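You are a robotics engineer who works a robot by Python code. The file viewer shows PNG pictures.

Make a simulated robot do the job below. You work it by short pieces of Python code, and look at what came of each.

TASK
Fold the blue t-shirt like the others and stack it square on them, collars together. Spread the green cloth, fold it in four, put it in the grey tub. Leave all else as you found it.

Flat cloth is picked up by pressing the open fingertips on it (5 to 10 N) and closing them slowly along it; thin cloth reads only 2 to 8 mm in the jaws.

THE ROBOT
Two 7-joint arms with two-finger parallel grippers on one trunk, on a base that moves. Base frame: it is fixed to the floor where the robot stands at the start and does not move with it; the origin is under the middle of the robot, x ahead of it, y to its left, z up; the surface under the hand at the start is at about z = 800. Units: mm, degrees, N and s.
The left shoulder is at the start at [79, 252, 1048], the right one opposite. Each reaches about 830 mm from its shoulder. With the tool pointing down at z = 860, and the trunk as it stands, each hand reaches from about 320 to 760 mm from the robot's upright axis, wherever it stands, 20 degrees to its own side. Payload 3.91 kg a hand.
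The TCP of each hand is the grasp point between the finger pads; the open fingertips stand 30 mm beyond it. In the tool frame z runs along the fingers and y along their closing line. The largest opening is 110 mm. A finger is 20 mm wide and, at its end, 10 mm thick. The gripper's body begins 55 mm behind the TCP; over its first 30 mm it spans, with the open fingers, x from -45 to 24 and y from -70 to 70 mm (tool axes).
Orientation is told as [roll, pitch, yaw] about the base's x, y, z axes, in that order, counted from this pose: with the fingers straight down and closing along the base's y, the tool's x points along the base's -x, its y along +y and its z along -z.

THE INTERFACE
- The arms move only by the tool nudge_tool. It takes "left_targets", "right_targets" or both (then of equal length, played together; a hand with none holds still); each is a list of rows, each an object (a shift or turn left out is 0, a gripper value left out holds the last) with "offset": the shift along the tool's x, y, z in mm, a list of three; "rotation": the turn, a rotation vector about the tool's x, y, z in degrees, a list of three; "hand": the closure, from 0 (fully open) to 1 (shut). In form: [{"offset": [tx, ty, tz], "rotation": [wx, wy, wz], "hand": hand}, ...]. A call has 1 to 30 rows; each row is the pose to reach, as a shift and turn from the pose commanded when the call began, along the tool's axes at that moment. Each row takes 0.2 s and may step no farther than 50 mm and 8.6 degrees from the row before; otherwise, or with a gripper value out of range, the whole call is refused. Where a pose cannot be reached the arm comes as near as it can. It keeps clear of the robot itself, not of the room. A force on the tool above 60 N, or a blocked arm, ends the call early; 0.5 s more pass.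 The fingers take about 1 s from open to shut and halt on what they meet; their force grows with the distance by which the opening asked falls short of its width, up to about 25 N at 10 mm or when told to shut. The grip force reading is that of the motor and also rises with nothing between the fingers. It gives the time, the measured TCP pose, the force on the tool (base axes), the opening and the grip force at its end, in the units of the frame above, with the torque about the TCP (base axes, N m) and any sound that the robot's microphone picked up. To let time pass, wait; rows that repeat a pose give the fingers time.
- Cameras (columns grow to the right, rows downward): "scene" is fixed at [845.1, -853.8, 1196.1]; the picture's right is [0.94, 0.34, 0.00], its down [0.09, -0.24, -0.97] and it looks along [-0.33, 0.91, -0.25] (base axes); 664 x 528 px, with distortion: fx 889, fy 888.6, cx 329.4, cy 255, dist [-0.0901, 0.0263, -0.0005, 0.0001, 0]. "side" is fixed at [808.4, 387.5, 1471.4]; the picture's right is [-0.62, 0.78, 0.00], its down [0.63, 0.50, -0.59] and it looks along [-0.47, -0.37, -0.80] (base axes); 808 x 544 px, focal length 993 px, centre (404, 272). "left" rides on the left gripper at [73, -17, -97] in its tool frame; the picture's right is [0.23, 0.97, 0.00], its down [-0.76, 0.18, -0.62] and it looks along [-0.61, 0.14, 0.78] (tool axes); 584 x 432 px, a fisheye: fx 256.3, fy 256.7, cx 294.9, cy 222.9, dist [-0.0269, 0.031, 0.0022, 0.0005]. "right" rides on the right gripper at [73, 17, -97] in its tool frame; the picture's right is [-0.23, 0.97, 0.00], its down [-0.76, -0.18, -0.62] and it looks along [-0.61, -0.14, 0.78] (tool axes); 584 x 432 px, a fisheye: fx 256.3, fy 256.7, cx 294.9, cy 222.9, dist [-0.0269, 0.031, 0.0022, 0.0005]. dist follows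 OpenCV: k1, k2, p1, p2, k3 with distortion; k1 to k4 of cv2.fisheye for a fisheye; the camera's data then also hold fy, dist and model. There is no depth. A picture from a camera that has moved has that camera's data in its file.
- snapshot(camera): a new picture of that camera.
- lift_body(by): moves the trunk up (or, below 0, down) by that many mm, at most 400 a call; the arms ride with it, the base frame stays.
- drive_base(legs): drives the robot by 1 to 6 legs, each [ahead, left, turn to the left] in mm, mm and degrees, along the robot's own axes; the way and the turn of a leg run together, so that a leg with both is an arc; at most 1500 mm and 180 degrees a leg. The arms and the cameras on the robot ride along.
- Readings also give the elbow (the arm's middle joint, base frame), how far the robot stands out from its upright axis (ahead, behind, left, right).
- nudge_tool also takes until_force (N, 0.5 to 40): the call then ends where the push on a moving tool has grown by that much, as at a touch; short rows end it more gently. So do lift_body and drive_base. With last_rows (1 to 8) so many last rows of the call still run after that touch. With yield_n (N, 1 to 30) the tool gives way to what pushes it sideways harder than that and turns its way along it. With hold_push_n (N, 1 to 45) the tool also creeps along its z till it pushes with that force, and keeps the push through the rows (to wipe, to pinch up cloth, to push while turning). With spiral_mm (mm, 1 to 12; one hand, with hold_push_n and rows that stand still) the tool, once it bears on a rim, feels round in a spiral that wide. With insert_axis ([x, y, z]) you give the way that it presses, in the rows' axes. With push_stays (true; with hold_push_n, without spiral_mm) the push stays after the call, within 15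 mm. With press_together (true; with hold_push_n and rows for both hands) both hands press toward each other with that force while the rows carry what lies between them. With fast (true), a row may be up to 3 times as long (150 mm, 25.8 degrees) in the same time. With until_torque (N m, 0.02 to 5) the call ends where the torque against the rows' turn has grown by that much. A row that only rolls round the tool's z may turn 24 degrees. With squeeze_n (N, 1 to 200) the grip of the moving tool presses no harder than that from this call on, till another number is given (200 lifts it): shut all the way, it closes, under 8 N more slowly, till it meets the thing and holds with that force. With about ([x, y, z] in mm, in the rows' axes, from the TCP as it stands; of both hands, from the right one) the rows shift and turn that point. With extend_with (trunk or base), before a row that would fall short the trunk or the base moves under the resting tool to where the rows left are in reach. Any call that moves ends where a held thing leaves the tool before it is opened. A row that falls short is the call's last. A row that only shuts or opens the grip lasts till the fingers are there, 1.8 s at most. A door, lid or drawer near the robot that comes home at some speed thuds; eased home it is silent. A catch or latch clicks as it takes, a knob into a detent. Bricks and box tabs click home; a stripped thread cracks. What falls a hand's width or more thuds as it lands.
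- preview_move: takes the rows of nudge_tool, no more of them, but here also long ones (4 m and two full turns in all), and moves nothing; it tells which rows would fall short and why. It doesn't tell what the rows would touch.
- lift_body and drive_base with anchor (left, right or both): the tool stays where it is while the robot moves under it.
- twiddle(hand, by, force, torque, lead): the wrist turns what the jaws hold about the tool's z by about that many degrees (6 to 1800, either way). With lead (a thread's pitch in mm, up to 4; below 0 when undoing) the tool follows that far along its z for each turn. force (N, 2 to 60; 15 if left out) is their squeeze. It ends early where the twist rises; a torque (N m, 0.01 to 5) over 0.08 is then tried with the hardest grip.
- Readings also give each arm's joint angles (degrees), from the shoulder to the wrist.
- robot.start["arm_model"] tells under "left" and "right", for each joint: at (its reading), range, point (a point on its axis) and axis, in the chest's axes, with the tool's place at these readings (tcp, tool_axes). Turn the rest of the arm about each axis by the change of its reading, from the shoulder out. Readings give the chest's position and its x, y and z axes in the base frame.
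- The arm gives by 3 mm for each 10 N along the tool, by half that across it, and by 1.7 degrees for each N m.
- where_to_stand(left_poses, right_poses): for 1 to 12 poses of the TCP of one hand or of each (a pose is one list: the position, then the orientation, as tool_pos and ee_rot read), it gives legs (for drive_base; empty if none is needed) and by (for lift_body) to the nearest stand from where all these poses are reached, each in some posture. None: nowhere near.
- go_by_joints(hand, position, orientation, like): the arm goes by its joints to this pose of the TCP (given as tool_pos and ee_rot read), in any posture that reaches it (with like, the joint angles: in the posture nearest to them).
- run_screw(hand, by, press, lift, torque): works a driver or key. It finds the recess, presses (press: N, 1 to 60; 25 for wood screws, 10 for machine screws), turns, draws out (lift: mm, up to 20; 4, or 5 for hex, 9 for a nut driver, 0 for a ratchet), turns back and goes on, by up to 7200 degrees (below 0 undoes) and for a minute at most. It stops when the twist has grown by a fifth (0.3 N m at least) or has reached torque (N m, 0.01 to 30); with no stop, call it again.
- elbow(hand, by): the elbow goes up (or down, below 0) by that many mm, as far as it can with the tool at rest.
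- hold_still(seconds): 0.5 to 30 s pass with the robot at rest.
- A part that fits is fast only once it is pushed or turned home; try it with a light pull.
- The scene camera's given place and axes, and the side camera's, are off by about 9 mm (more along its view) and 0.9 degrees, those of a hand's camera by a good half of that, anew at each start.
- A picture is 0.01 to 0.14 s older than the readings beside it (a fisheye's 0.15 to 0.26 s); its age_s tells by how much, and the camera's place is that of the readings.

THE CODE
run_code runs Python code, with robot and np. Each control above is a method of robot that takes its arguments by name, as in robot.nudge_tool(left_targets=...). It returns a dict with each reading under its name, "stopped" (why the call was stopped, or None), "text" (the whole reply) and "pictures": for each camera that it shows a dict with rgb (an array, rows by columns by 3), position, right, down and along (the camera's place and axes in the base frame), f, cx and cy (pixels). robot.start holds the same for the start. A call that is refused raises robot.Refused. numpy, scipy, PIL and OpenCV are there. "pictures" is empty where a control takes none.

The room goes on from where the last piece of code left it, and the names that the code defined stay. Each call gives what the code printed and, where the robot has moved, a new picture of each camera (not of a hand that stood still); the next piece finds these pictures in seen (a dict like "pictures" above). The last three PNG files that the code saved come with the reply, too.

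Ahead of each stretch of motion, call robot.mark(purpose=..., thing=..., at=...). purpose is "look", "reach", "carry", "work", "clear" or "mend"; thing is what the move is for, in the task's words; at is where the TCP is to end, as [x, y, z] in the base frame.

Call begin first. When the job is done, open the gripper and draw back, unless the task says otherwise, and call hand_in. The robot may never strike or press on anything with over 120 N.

Request:
begin()

```text
The code runs in /workdir/runs/start0.
time_s: 0.0
left_tool_pos: [410.3, 320.7, 997.2]
left_ee_rot: [0.2, -0.4, 0.0]
left_ft_force: [0.0, 0.0, 0.0]
left_wrist_torque: [0.0, 0.0, 0.0]
left_opening: 110.1
left_grip_force: 0.0
left_joint angles: [152.8, 68.0, -98.1, 121.8, -70.6, 100.6, -125.2]
left_elbow: [214.2, 549.2, 1120.0]
right_tool_pos: [537.6, -144.3, 942.2]
right_ee_rot: [0.0, -0.2, -0.2]
right_ft_force: [0.0, 0.0, 0.0]
right_wrist_torque: [0.0, 0.0, 0.0]
right_opening: 110.1
right_grip_force: 0.1
right_joint angles: [132.3, 32.1, -88.3, 94.8, 98.1, -95.8, 63.5]
right_elbow: [373.1, -403.3, 1096.0]
trunk travel left (down, up): [-310.0, 204.0]
robot x, y, heading: [-0.5, 2.2, -0.2]
stands out: [580.0, 310.0, 620.0, 470.0]
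chest position: [62.4, -0.0, 1059.1]
chest axes: [[0.8379, 0.0, -0.5458], [0.0, 1.0, 0.0], [0.5458, 0.0, 0.8379]]
at 0 s; pictures: scene, right, left, side
```

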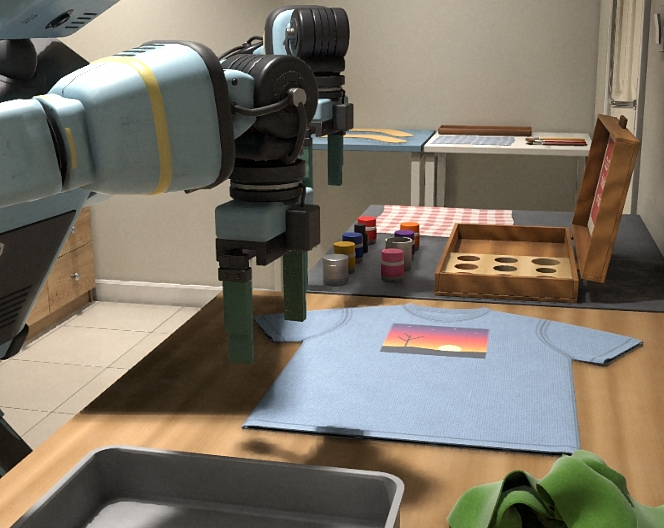

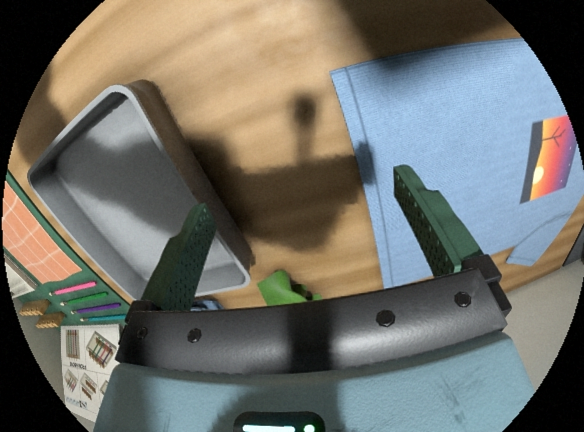

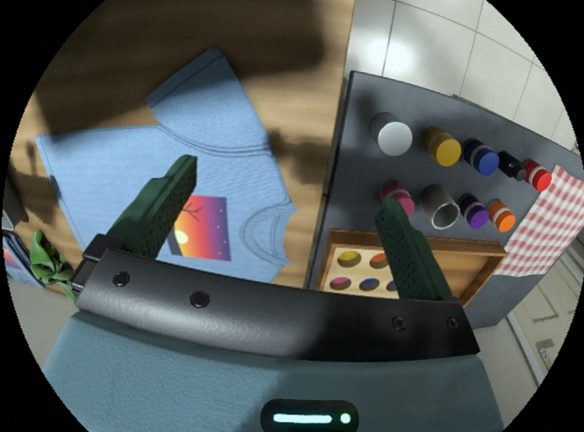

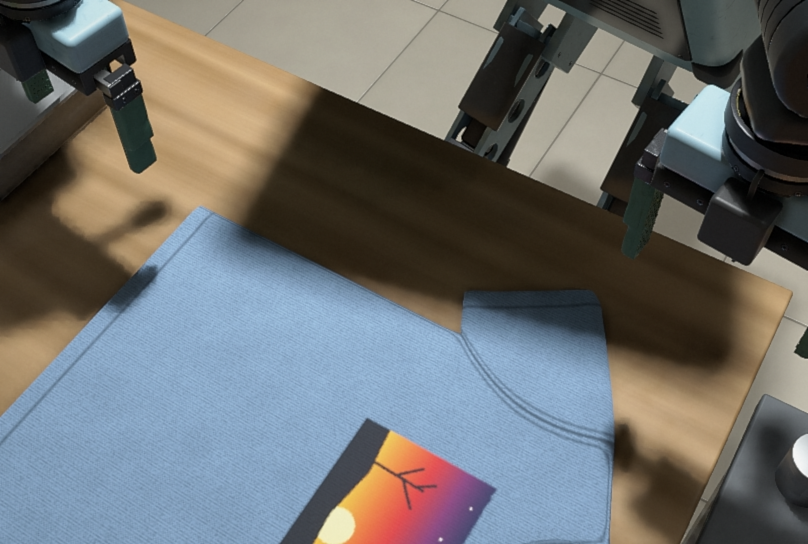

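```python
import numpy as np, cv2, os
from PIL import Image
s=robot.start
print(s.keys())
for k,v in s['pictures'].items():
    print(k,{a:b for a,b in v.items() if a!='rgb'})
print(s['text'])
print(s['arm_model'])
print(os.listdir('.'))
for k in ['right','left','scene']:
    Image.fromarray(s['pictures'][k]['rgb']).resize((s['pictures'][k]['rgb'].shape[1]*2,s['pictures'][k]['rgb'].shape[0]*2),Image.LANCZOS).save(f'big_{k}.png')
```

```text
dict_keys(['stopped', 'text', 'time_s', 'left_tool_pos', 'left_ee_rot', 'left_ft_force', 'left_wrist_torque', 'left_opening', 'left_grip_force', 'left_joint angles', 'left_elbow', 'right_tool_pos', 'right_ee_rot', 'right_ft_force', 'right_wrist_torque', 'right_opening', 'right_grip_force', 'right_joint angles', 'right_elbow', 'trunk travel left (down, up)', 'robot x, y, heading', 'stands out', 'chest position', 'chest axes', 'pictures', 'arm_model'])
scene {'position': array([ 845.1, -853.8, 1196.1]), 'right': array([0.941 , 0.3384, 0.    ]), 'down': array([ 0.0858, -0.2384, -0.9674]), 'along': array([-0.3274,  0.9103, -0.2534]), 'f': 889.0, 'cx': 329.4, 'cy': 255.0, 'fy': 888.6, 'dist': array([-0.0901,  0.0263, -0.0005,  0.0001,  0.    ]), 'model': 'radial', 'age_s': 0.045}
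right {'position': array([ 465.7, -127.8, 1039.5]), 'right': array([0.2313, 0.9729, 0.0014]), 'down': array([ 0.7584, -0.1813,  0.6261]), 'along': array([ 0.6093, -0.1437, -0.7799]), 'f': 256.3, 'cx': 294.9, 'cy': 222.9, 'fy': 256.7, 'dist': array([-0.0269,  0.031 ,  0.0022,  0.0005]), 'model': 'fisheye', 'age_s': 0.239}
left {'position': array([ 337.3,  304. , 1095.2]), 'right': array([-0.2276,  0.9738,  0.0016]), 'down': array([0.7572, 0.176 , 0.629 ]), 'along': array([ 0.6122,  0.1443, -0.7774]), 'f': 256.3, 'cx': 294.9, 'cy': 222.9, 'fy': 256.7, 'dist': array([-0.0269,  0.031 ,  0.0022,  0.0005]), 'model': 'fisheye', 'age_s': 0.193}
side {'position': array([ 808.4,  387.5, 1471.4]), 'right': array([-0.6211,  0.7837,  0.    ]), 'down': array([ 0.6304,  0.4996, -0.5941]), 'along': array([-0.4656, -0.369 , -0.8044]), 'f': 992.7, 'cx': 404.0, 'cy': 272.0, 'age_s': 0.042}
time_s: 0.0
left_tool_pos: [410.3, 320.7, 997.2]
left_ee_rot: [0.2, -0.4, 0.0]
left_ft_force: [0.0, 0.0, 0.0]
left_wrist_torque: [0.0, 0.0, 0.0]
left_opening: 110.1
left_grip_force: 0.0
left_joint angles: [152.8, 68.0, -98.1, 121.8, -70.6, 100.6, -125.2]
left_elbow: [214.2, 549.2, 1120.0]
right_tool_pos: [537.6, -144.3, 942.2]
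right_ee_rot: [0.0, -0.2, -0.2]
right_ft_force: [0.0, 0.0, 0.0]
right_wrist_torque: [0.0, 0.0, 0.0]
right_opening: 110.1
right_grip_force: 0.1
right_joint angles: [132.3, 32.1, -88.3, 94.8, 98.1, -95.8, 63.5]
right_elbow: [373.1, -403.3, 1096.0]
trunk travel left (down, up): [-310.0, 204.0]
robot x, y, heading: [-0.5, 2.2, -0.2]
stands out: [580.0, 310.0, 620.0, 470.0]
chest position: [62.4, -0.0, 1059.1]
chest axes: [[0.8379, 0.0, -0.5458], [0.0, 1.0, 0.0], [0.5458, 0.0, 0.8379]]
{'left': {'at': [152.82, 67.96, -98.05, 121.77, -70.56, 100.62, -125.17], 'range': [[-66.0, 170.0], [-23.0, 147.0], [-147.0, 147.0], [2.0, 144.0], [-164.0, 164.0], [-115.0, 115.0], [-172.0, 172.0]], 'point': [[20.0, 182.0, 0.0], [20.0, 252.0, 0.0], [37.1, 344.5, 33.3], [93.4, 549.3, 133.7], [142.9, 488.1, 199.7], [220.7, 320.2, 296.6], [251.0, 320.3, 250.7]], 'axis': [[0.0, -1.0, 0.0], [-0.8896, 0.0, 0.4568], [-0.1714, -0.9269, -0.3338], [0.8214, 0.0526, -0.5679], [-0.3722, 0.8039, -0.464], [0.6808, 0.5762, 0.4522], [-0.5514, -0.0031, 0.8342]], 'slides': [False, False, False, False, False, False, False], 'tcp': [325.4, 320.8, 138.1], 'tool_axes': [[-0.8342, -0.0003, -0.5515], [-0.002, 1.0, 0.0024], [0.5514, 0.0031, -0.8342]]}, 'right': {'at': [132.25, 32.08, -88.3, 94.81, 98.15, -95.75, 63.5], 'range': [[-66.0, 170.0], [-23.0, 147.0], [-147.0, 147.0], [2.0, 144.0], [-164.0, 164.0], [-115.0, 115.0], [-172.0, 172.0]], 'point': [[20.0, -182.0, 0.0], [20.0, -252.0, 0.0], [82.6, -305.0, 56.9], [239.9, -403.3, 201.0], [291.0, -329.8, 251.4], [357.6, -144.2, 320.3], [387.8, -144.1, 274.3]], 'axis': [[0.0, -1.0, 0.0], [0.6724, 0.0, -0.7402], [0.6272, -0.5311, 0.5697], [-0.6838, -0.0252, 0.7293], [0.3191, 0.8885, 0.3299], [0.7465, -0.45, 0.4901], [0.5489, 0.0004, -0.8359]], 'slides': [False, False, False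, False, False, False, False], 'tcp': [461.9, -144.1, 161.5], 'tool_axes': [[-0.8358, 0.0043, -0.5489], [0.0034, 1.0, 0.0027], [0.5489, 0.0004, -0.8359]]}}
['now.json', '.link', '.new', '.mark', '.shown', 'printed.txt', 'pics']
at 0 s; pictures: big_right.png, big_left.png, big_scene.png
```

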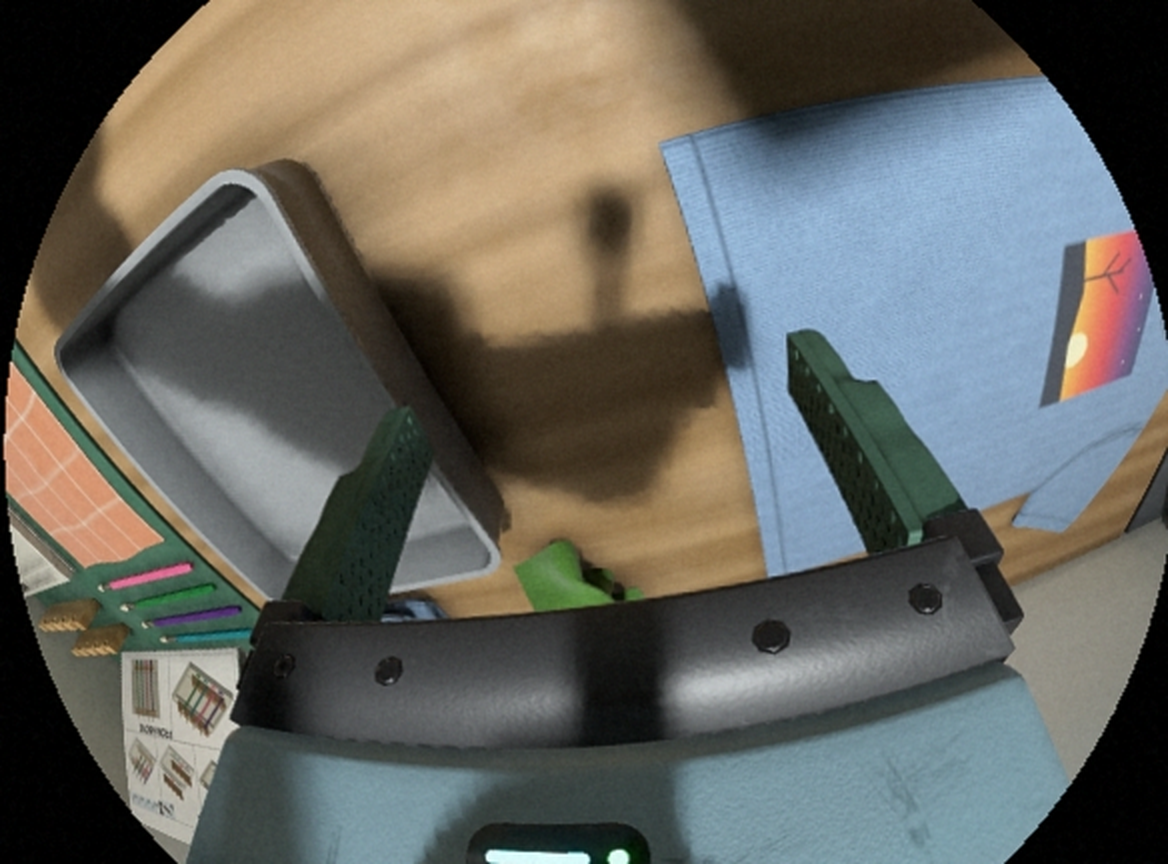

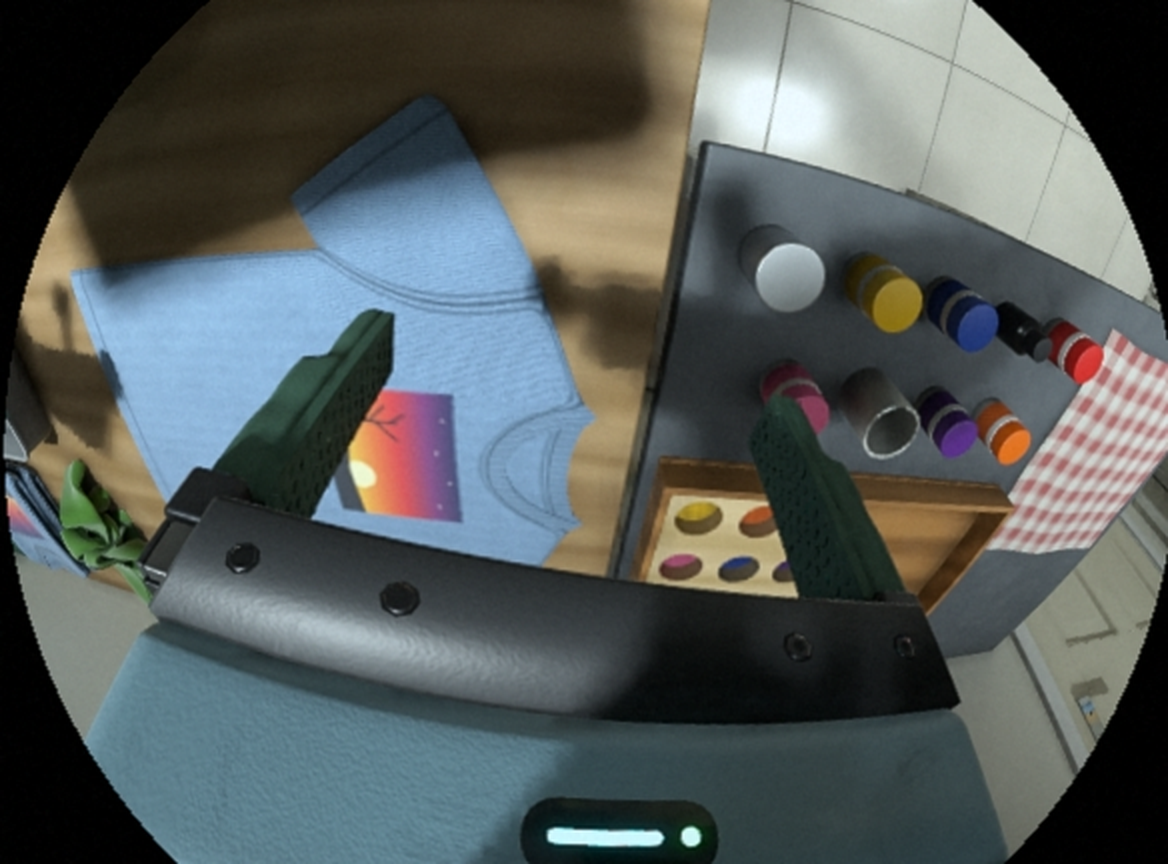

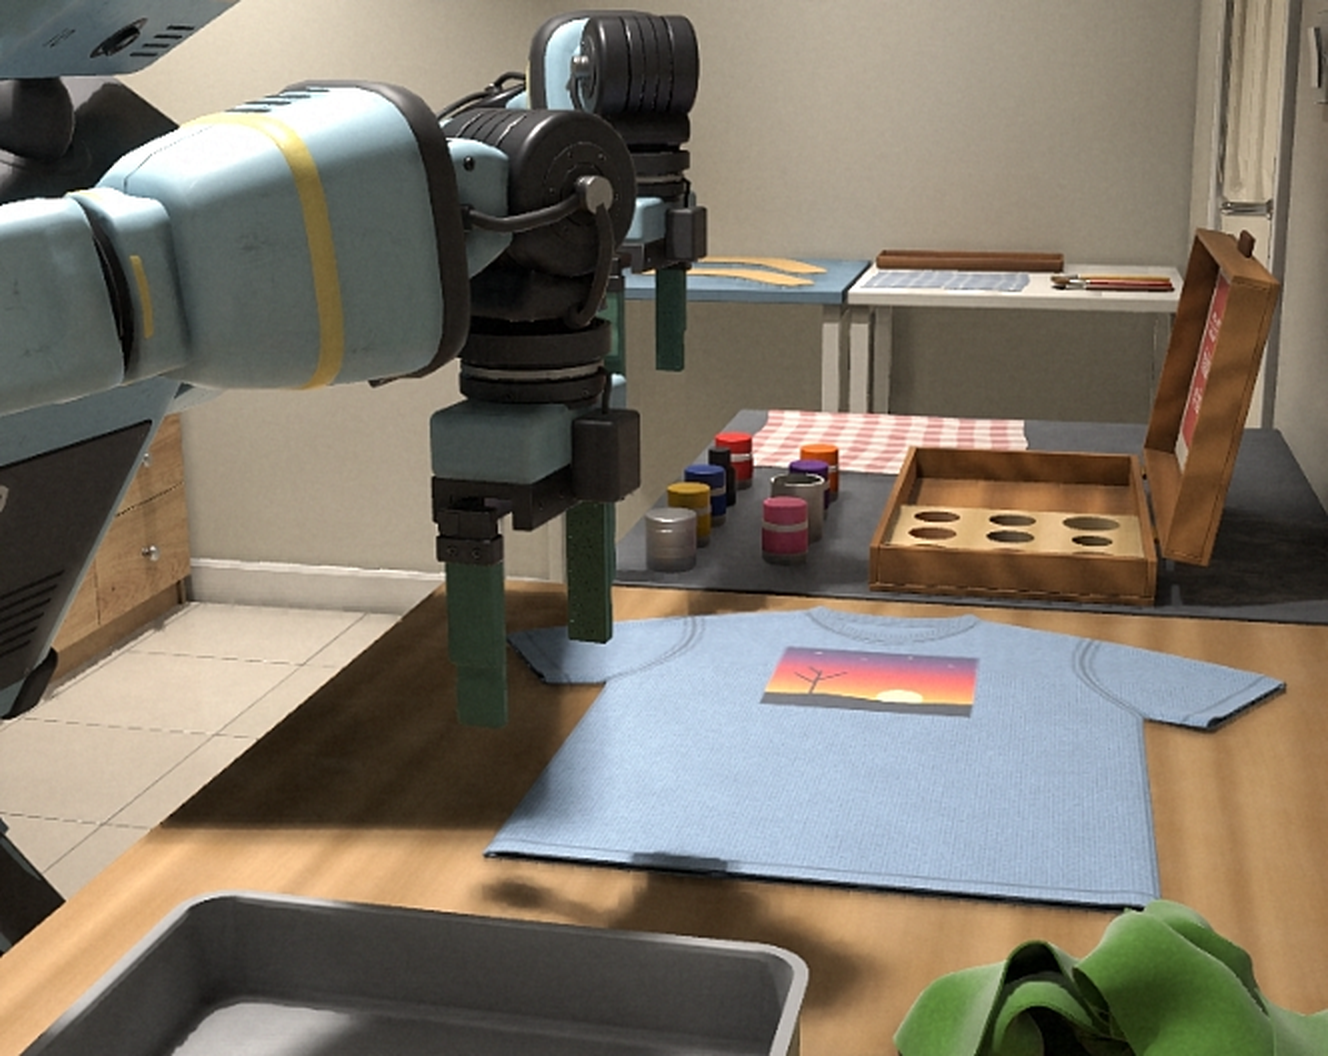

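```python
helper = r'''
import numpy as np, cv2
from PIL import Image, ImageDraw
from scipy.spatial.transform import Rotation as Rot
def proj(cam,P):
    P=np.asarray(P,float); sh=P.shape[:-1]; P=P.reshape(-1,3)
    d=P-np.asarray(cam['position'])
    x=d@np.asarray(cam['right']); y=d@np.asarray(cam['down']); z=d@np.asarray(cam['along'])
    fx=cam['f']; fy=cam.get('fy',fx); m=cam.get('model')
    if m=='fisheye':
        r=np.hypot(x,y)+1e-9; th=np.arctan2(r,z); k=cam['dist']
        td=th*(1+k[0]*th**2+k[1]*th**4+k[2]*th**6+k[3]*th**8)
        u=x/r*td; v=y/r*td
        bad=th>1.3
    else:
        u=x/z; v=y/z; bad=z<=1
        if m=='radial':
            k=cam['dist']; r2=u*u+v*v; bad=bad|(r2>0.6)
            g=1+k[0]*r2+k[1]*r2**2+k[4]*r2**3
            u,v=u*g+2*k[2]*u*v+k[3]*(r2+2*u*u), v*g+k[2]*(r2+2*v*v)+2*k[3]*u*v
    out=np.stack([fx*u+cam['cx'],fy*v+cam['cy']],-1); out[bad]=-1000
    return out.reshape(sh+(2,))
def ray(cam,uv):
    fx=cam['f']; fy=cam.get('fy',fx); m=cam.get('model')
    a=(uv[0]-cam['cx'])/fx; b=(uv[1]-cam['cy'])/fy
    if m=='fisheye':
        td=np.hypot(a,b)+1e-12; th=td; k=cam['dist']
        for i in range(30):
            f=th*(1+k[0]*th**2+k[1]*th**4+k[2]*th**6+k[3]*th**8)-td
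            df=1+3*k[0]*th**2+5*k[1]*th**4+7*k[2]*th**6+9*k[3]*th**8
            th-=f/df
        d=np.array([a/td*np.sin(th),b/td*np.sin(th),np.cos(th)])
    elif m=='radial':
        p=cv2.undistortPoints(np.array([[[uv[0],uv[1]]]],float),np.array([[fx,0,cam['cx']],[0,fy,cam['cy']],[0,0,1]]),np.asarray(cam['dist'],float))[0,0]
        d=np.array([p[0],p[1],1.])
    else: d=np.array([a,b,1.])
    D=d[0]*np.asarray(cam['right'])+d[1]*np.asarray(cam['down'])+d[2]*np.asarray(cam['along'])
    return D/np.linalg.norm(D)
def onz(cam,uv,z=800):
    D=ray(cam,uv); p=np.asarray(cam['position']); return p+D*(z-p[2])/D[2]
def tri(obs):
    A=np.zeros((3,3)); b=np.zeros(3)
    for c,uv in obs:
        D=ray(c,uv); M=np.eye(3)-np.outer(D,D); A+=M; b+=M@np.asarray(c['position'])
    P=np.linalg.solve(A,b)
    res=[np.linalg.norm(np.cross(P-np.asarray(c['position']),ray(c,uv))) for c,uv in obs]
    return P,res
def ortho(cam,xr=(250,1100),yr=(-750,500),z=800,sc=1.0,grid=50,name=None,pts=None):
    # picture: up = +x, left = +y
    xs=np.arange(xr[1],xr[0],-1/sc); ys=np.arange(yr[1],yr[0],-1/sc)
    X,Y=np.meshgrid(xs,ys,indexing='ij')
    uv=proj(cam,np.stack([X,Y,np.full_like(X,z)],-1)).astype(np.float32)
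    im=cv2.remap(np.ascontiguousarray(cam['rgb']),uv[...,0],uv[...,1],cv2.INTER_CUBIC)
    if grid:
        ov=im.copy()
        for x in range(int(np.ceil(xr[0]/grid)*grid),int(xr[1])+1,grid):
            r=int(round((xr[1]-x)*sc)); cv2.line(ov,(0,r),(im.shape[1],r),(255,255,255),1)
        for y in range(int(np.ceil(yr[0]/grid)*grid),int(yr[1])+1,grid):
            c=int(round((yr[1]-y)*sc)); cv2.line(ov,(c,0),(c,im.shape[0]),(255,255,255),1)
        im=cv2.addWeighted(im,0.75,ov,0.25,0)
        st=grid if grid*sc>=45 else 2*grid
        for x in range(int(np.ceil(xr[0]/st)*st),int(xr[1])+1,st):
            r=int(round((xr[1]-x)*sc)); cv2.putText(im,str(x),(2,r+4),0,0.42,(255,255,0),1,cv2.LINE_AA)
        for y in range(int(np.ceil(yr[0]/st)*st),int(yr[1])+1,st):
            c=int(round((yr[1]-y)*sc)); cv2.putText(im,str(y),(c-14,12),0,0.42,(255,255,0),1,cv2.LINE_AA)
    if pts is not None:
        for p in pts:
            cv2.circle(im,(int(round((yr[1]-p[1])*sc)),int(round((xr[1]-p[0])*sc))),4,(255,0,0),1,cv2.LINE_AA)
    if name: Image.fromarray(im).save(name)
    return im
def crop(cam,box,k,name,gain=1.0):
    im=Image.fromarray(np.clip(cam['rgb'].astype(float)*gain,0,255).astype(np.uint8)).crop(box); im=im.resize((im.width*k,im.height*k),Image.LANCZOS); im.save(name)
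'''
open('helper.py','w').write(helper); exec(helper)
P0=robot.start['pictures']
a=ortho(P0['scene'],sc=0.6);b=ortho(P0['side'],sc=0.6);c=ortho(P0['left'],sc=0.6);d=ortho(P0['right'],sc=0.6)
Image.fromarray(np.vstack([np.hstack([a,b]),np.hstack([c,d])])).save('o.png')
crop(P0['left'],(0,180,110,320),7,'c1.png')
crop(P0['right'],(150,240,350,330),6,'c2.png')
```

```text
at 0 s; pictures: o.png, c1.png, c2.png
```

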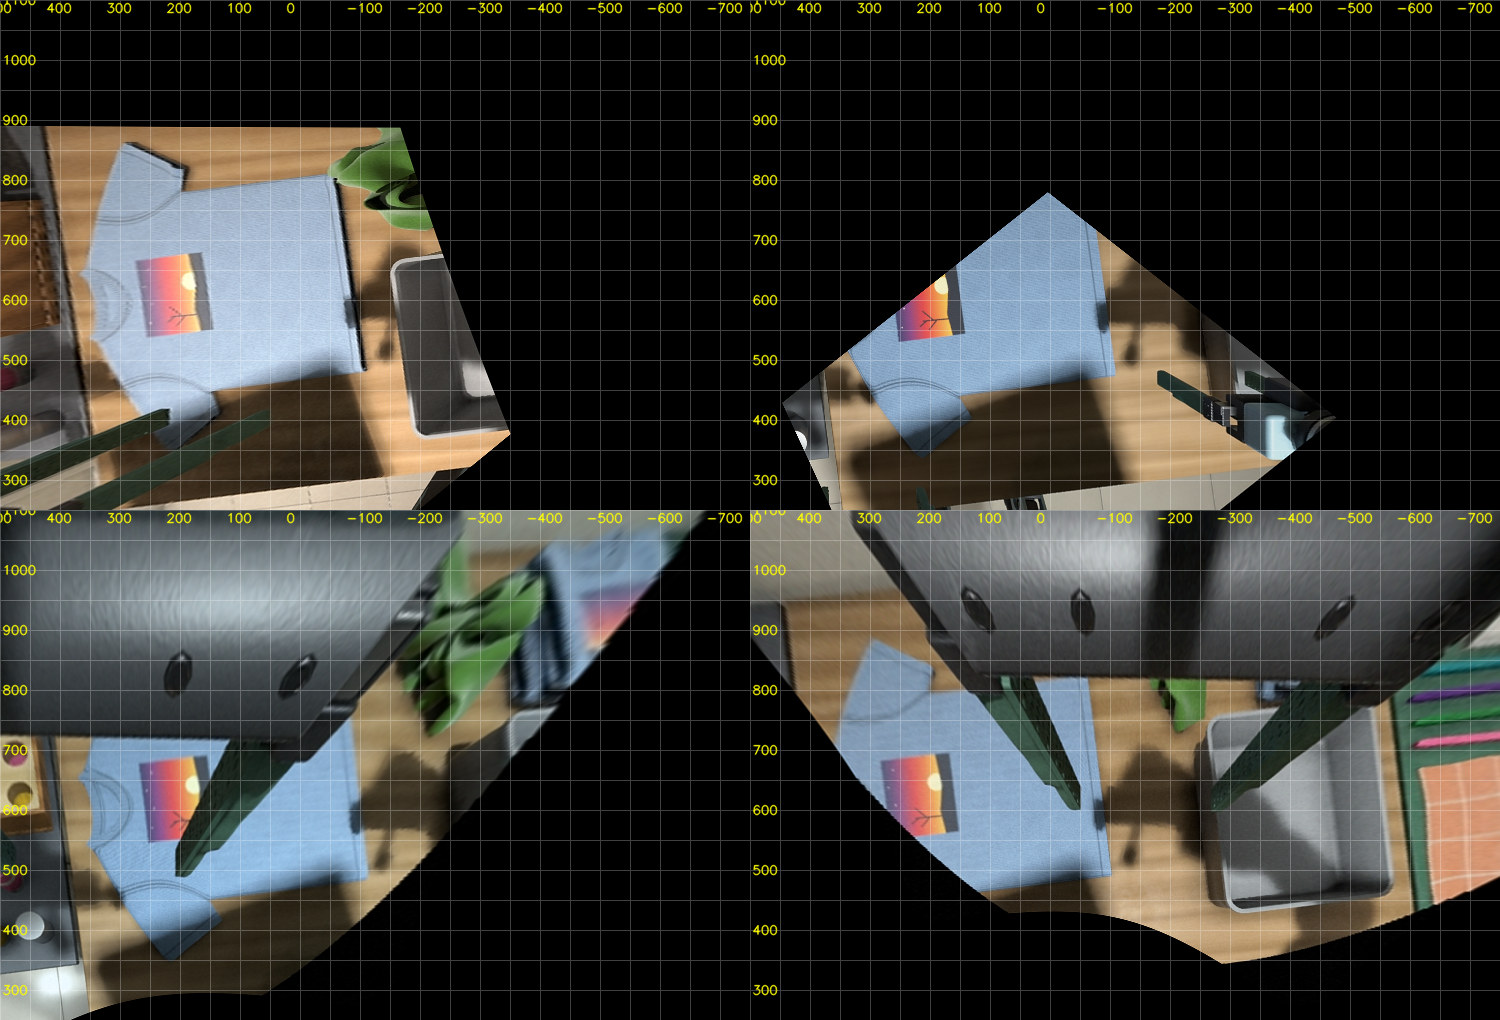

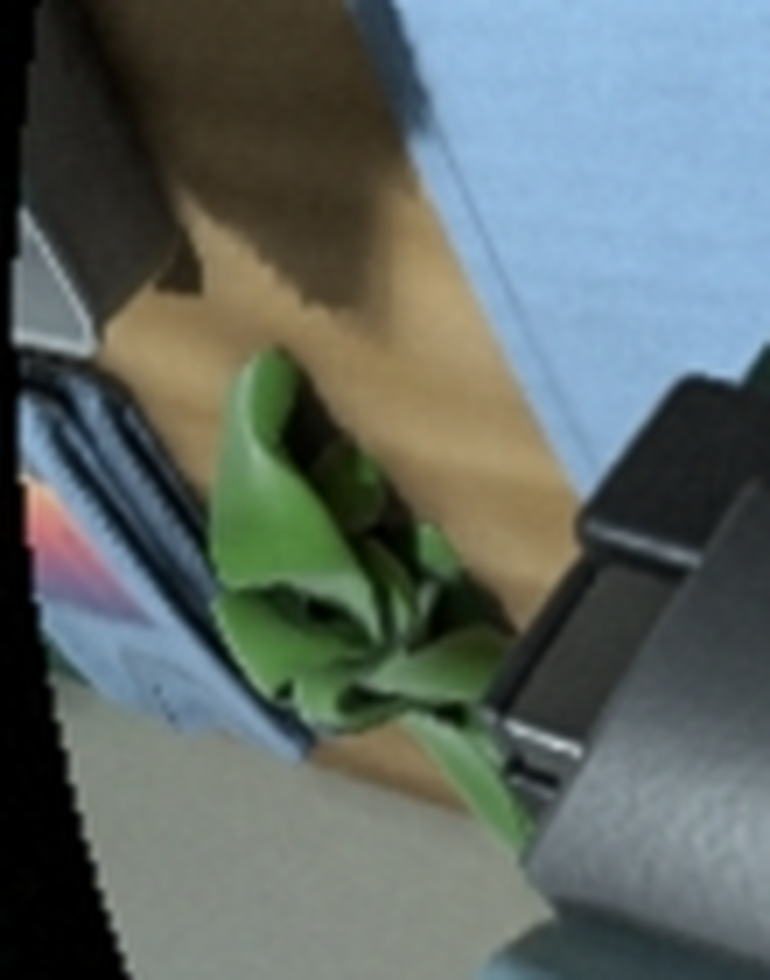

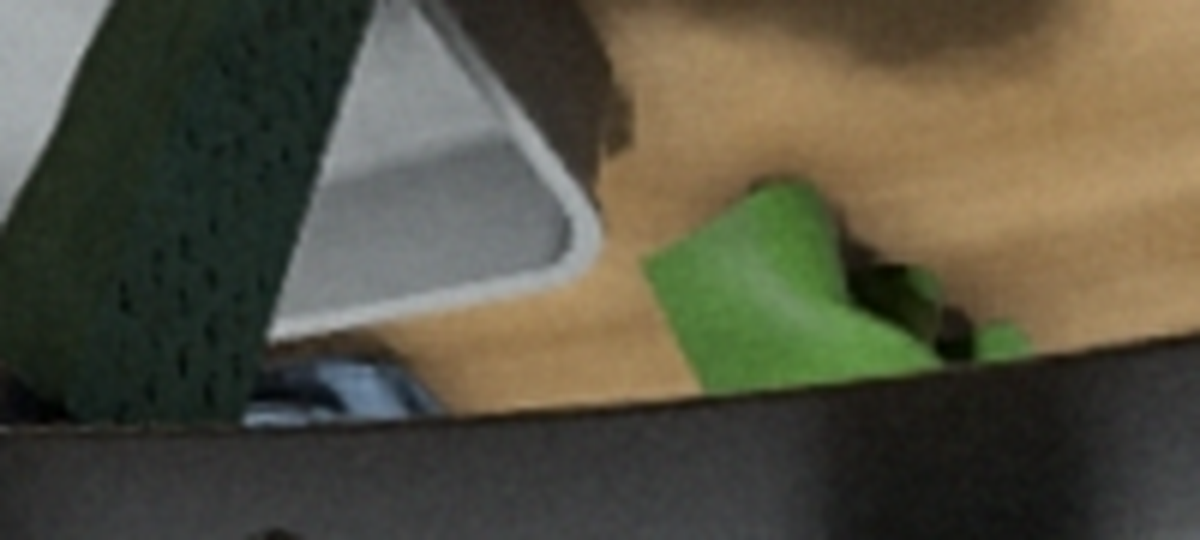

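```python
helper2 = r'''
R0=np.diag([-1.,1,-1])
def Rm(rpy): return Rot.from_euler('xyz',rpy,degrees=True).as_matrix()@R0
def rpy_of(R): return Rot.from_matrix(R@R0.T).as_euler('xyz',degrees=True)
ST={'last':robot.start}
def upd(r):
    ST['last']=r; return r
def cur(h):
    r=ST['last']; return np.array(r[h+'_tool_pos'],float),Rm(r[h+'_ee_rot'])
def show(r,keys=None):
    print('t',r.get('time_s'),'stopped:',r.get('stopped'))
    for h in ['left','right']:
        print(' ',h,r[h+'_tool_pos'],r[h+'_ee_rot'],'F',r[h+'_ft_force'],'open',r[h+'_opening'],'gf',r[h+'_grip_force'],'J',r[h+'_joint angles'],'el',r[h+'_elbow'])
    print('  base',r['robot x, y, heading'],'chest',r['chest position'],'trunk',r['trunk travel left (down, up)'],'out',r['stands out'])
def rows_abs(h,poses,start=None):
    p0,Ra=start if start is not None else cur(h)
    rows=[]
    for q in poses:
        p,R=q[0],q[1]
        R=np.asarray(R,float)
        if R.shape==(3,): R=Rm(R)
        row={'offset':[float(v) for v in Ra.T@(np.asarray(p,float)-p0)],'rotation':[float(v) for v in np.degrees(Rot.from_matrix(Ra.T@R).as_rotvec())]}
        if len(q)>2 and q[2] is not None: row['hand']=float(np.clip(q[2],0,1))
        rows.append(row)
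    return rows
def ease(n):
    # trapezoid-like easing, n values in (0,1]
    if n<=3: return np.arange(1,n+1)/n
    v=np.ones(n); v[0]=0.55; v[-1]=0.45
    if n>7: v[1]=0.9; v[-2]=0.8
    return np.cumsum(v)/v.sum()
def spline(h,wps,n=None,step=42,astep=7.3,hand=None,start=None):
    # wps: list of (pos, rpy or R); smooth path from the present pose
    from scipy.interpolate import PchipInterpolator
    from scipy.spatial.transform import Slerp
    p0,Ra=start if start is not None else cur(h)
    Ps=[p0]+[np.asarray(w[0],float) for w in wps]
    Rs=[Ra]+[(Rm(w[1]) if np.asarray(w[1]).shape==(3,) else np.asarray(w[1])) for w in wps]
    d=[max(np.linalg.norm(Ps[i+1]-Ps[i])/step,np.degrees(Rot.from_matrix(Rs[i].T@Rs[i+1]).magnitude())/astep,1e-3) for i in range(len(wps))]
    t=np.concatenate([[0],np.cumsum(d)])
    if n is None: n=max(1,int(np.ceil(t[-1]+1.3))) if t[-1]>2.5 else max(1,int(np.ceil(t[-1])))
    f=PchipInterpolator(t,np.array(Ps)) if len(wps)>1 else (lambda s: Ps[0]+(Ps[1]-Ps[0])*s/t[-1])
    sl=Slerp(t,Rot.from_matrix(np.array(Rs)))
    out=[]
    for i,e in enumerate(ease(n)):
        s=min(e*t[-1],t[-1])
        out.append((np.asarray(f(s)),sl(s).as_matrix(),hand))
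    return out
def prev(L=None,Rr=None):
    kw={}
    if L is not None: kw['left_targets']=rows_abs('left',L)
    if Rr is not None: kw['right_targets']=rows_abs('right',Rr)
    r=robot.preview_move(**kw); print(r['text']); return r
def go(L=None,Rr=None,quiet=False,sl=None,sr=None,**kw):
    if L is not None: kw['left_targets']=rows_abs('left',L,sl)
    if Rr is not None: kw['right_targets']=rows_abs('right',Rr,sr)
    r=upd(robot.nudge_tool(**kw))
    if not quiet: show(r)
    return r
def snap(c):
    return robot.snapshot(camera=c)['pictures'][c]
'''
open('helper2.py','w').write(helper2); exec(helper2)
import time
for tgt in [([700,-380,1040],[0,-15,0]),([720,-380,1020],[0,-10,0]),([680,-360,1050],[0,-20,-10])]:
    prev(Rr=[tgt])
print(robot.where_to_stand(right_poses=[[870,-430,860,0,0,0]])['text'])
print(robot.where_to_stand(right_poses=[[950,-500,880,0,0,0]],left_poses=[[950,-370,880,0,0,0]])['text'])
```

```text
every row is in reach
every row is in reach
every row is in reach
legs: [[225.0, -150.0, 0.0], [0.0, 0.0, 15.0]]
by: 0.0
legs: None
by: None
at 0 s; pictures: scene, side
```

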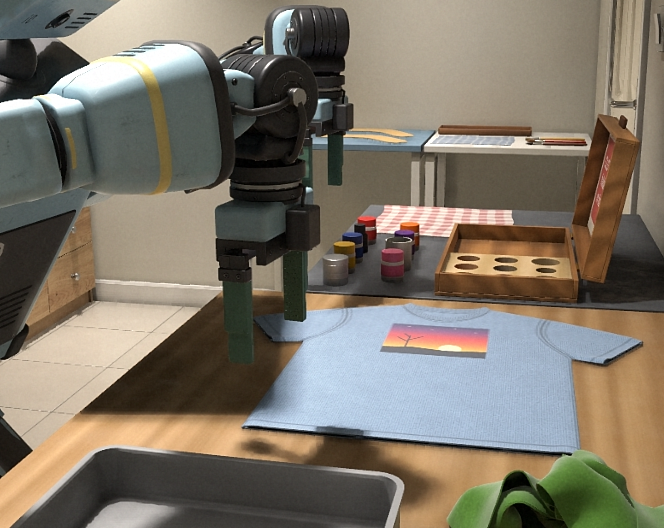

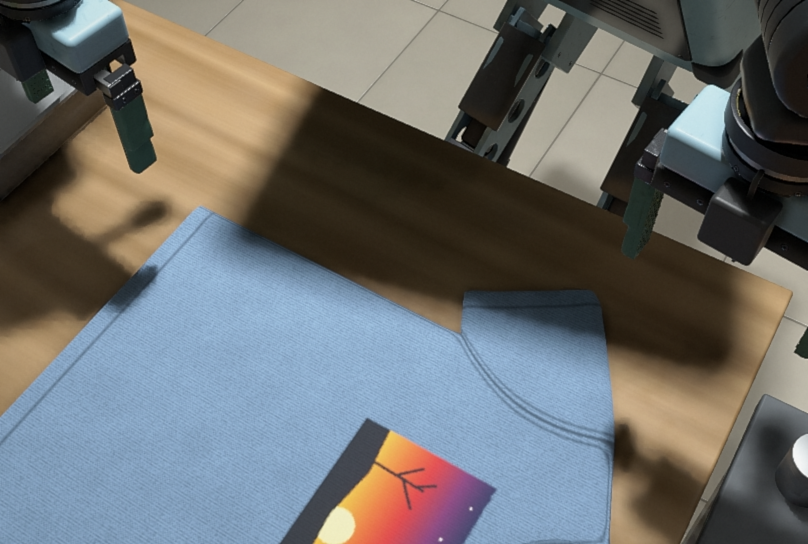

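```python
tg=([750,-370,1010],[0,-25,0])
path=spline('right',[([620,-240,990],[0,-10,0]),tg])
prev(Rr=path)
robot.mark(purpose='look',thing='stack of folded t-shirts',at=tg[0])
r=go(Rr=path)
c=snap('right'); C1=c
ortho(c,xr=(600,1100),yr=(-700,-50),sc=2,name='o.png')
Image.fromarray(c['rgb']).resize((1168,864),Image.LANCZOS).save('b.png')
```

```text
every row is in reach
t 2.3 stopped: None
  left [410.4, 320.8, 997.1] [0.2, -0.4, 0.0] F [0.1, 0.0, -0.1] open 110.1 gf 0.0 J [152.8, 68.0, -98.1, 121.8, -70.6, 100.6, -125.2] el [214.2, 549.2, 1120.0]
  right [749.5, -370.0, 1010.0] [0.0, -25.0, 0.0] F [0.0, 0.2, 0.0] open 110.1 gf 0.1 J [133.8, 32.0, -84.5, 43.8, 83.1, -79.9, 11.9] el [370.8, -403.2, 1107.0]
  base [-0.5, 2.2, -0.2] chest [62.5, 0.2, 1059.5] trunk [-310.0, 204.0] out [770.0, 310.0, 620.0, 470.0]
at 2 s; pictures: scene, right, side, o.png, b.png
```

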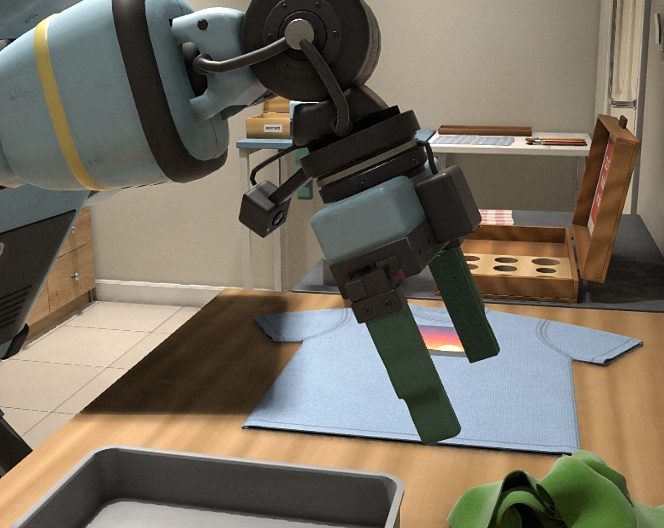

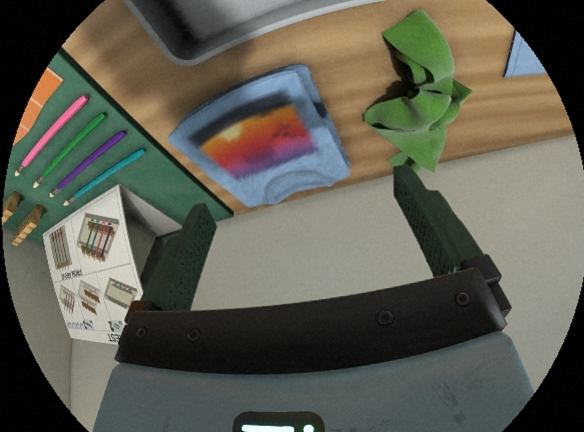

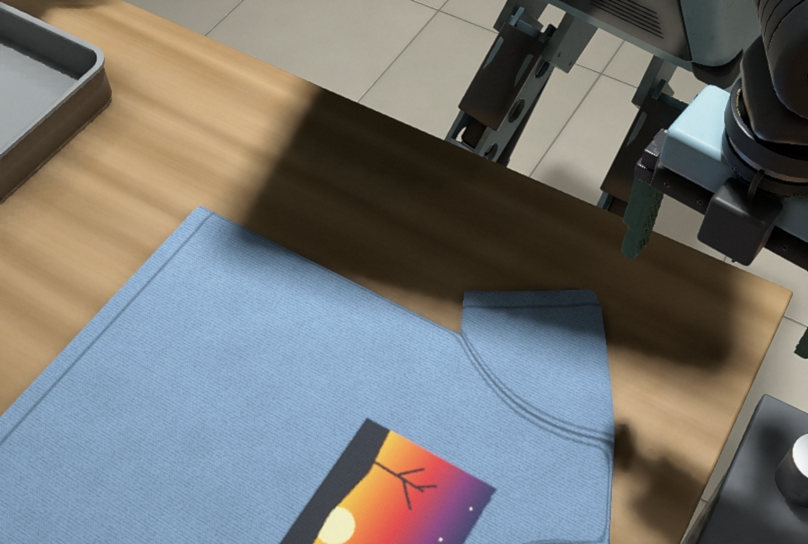

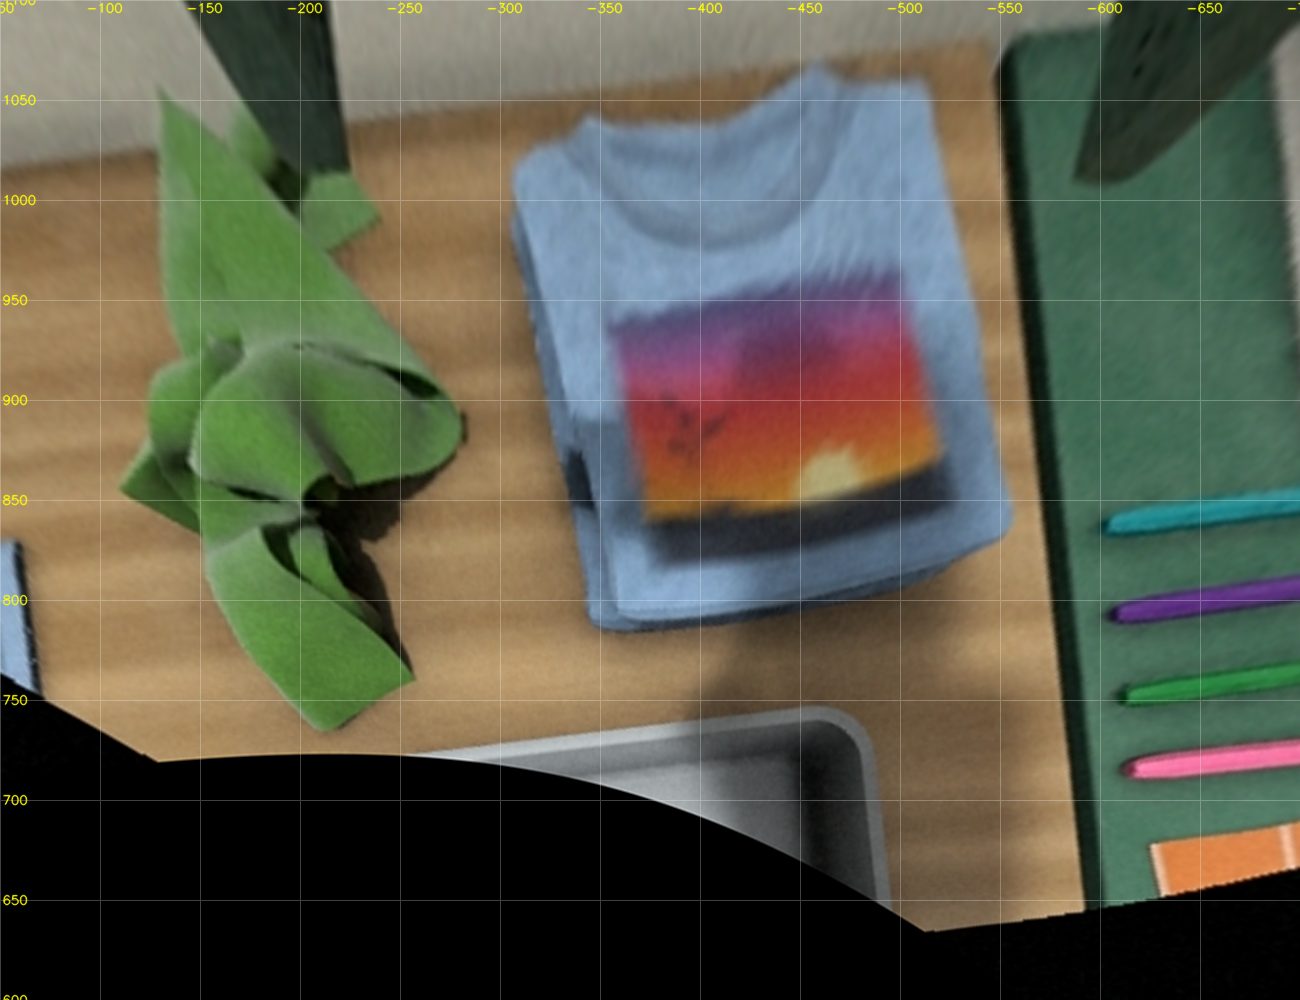

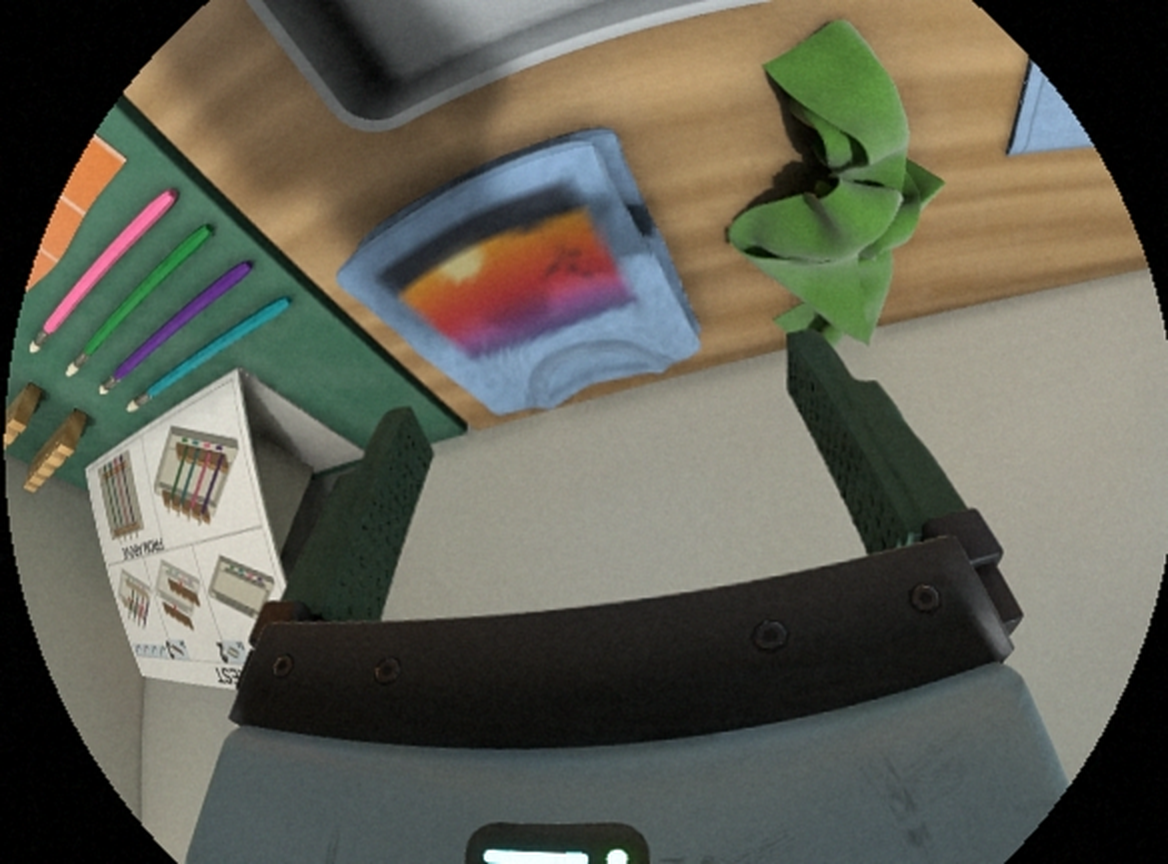

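```python
print({a:b for a,b in C1.items() if a!='rgb'})
# average a few pictures to cut grain
def avg(cn,n=6):
    cs=[snap(cn) for i in range(n)]
    c=dict(cs[-1]); c['rgb']=np.mean([x['rgb'].astype(float) for x in cs],0).round().astype(np.uint8); return c
C1=avg('right'); CL0=avg('left'); CS0=avg('scene'); CD0=avg('side')
crop(C1,(160,50,370,220),6,'c1.png',1.2)
ortho(C1,xr=(720,1060),yr=(-570,-270),z=828,sc=3.5,name='o.png')
crop(CL0,(0,215,70,305),12,'c2.png',1.1)
```

```text
{'position': array([ 643.5, -353.7, 1067.6]), 'right': array([0.2064, 0.9738, 0.0956]), 'down': array([ 0.4268, -0.1775,  0.8868]), 'along': array([ 0.8805, -0.1422, -0.4522]), 'f': 256.3, 'cx': 294.9, 'cy': 222.9, 'fy': 256.7, 'dist': array([-0.0269,  0.031 ,  0.0022,  0.0005]), 'model': 'fisheye', 'age_s': 0.241}
at 2 s; pictures: c1.png, o.png, c2.png
```

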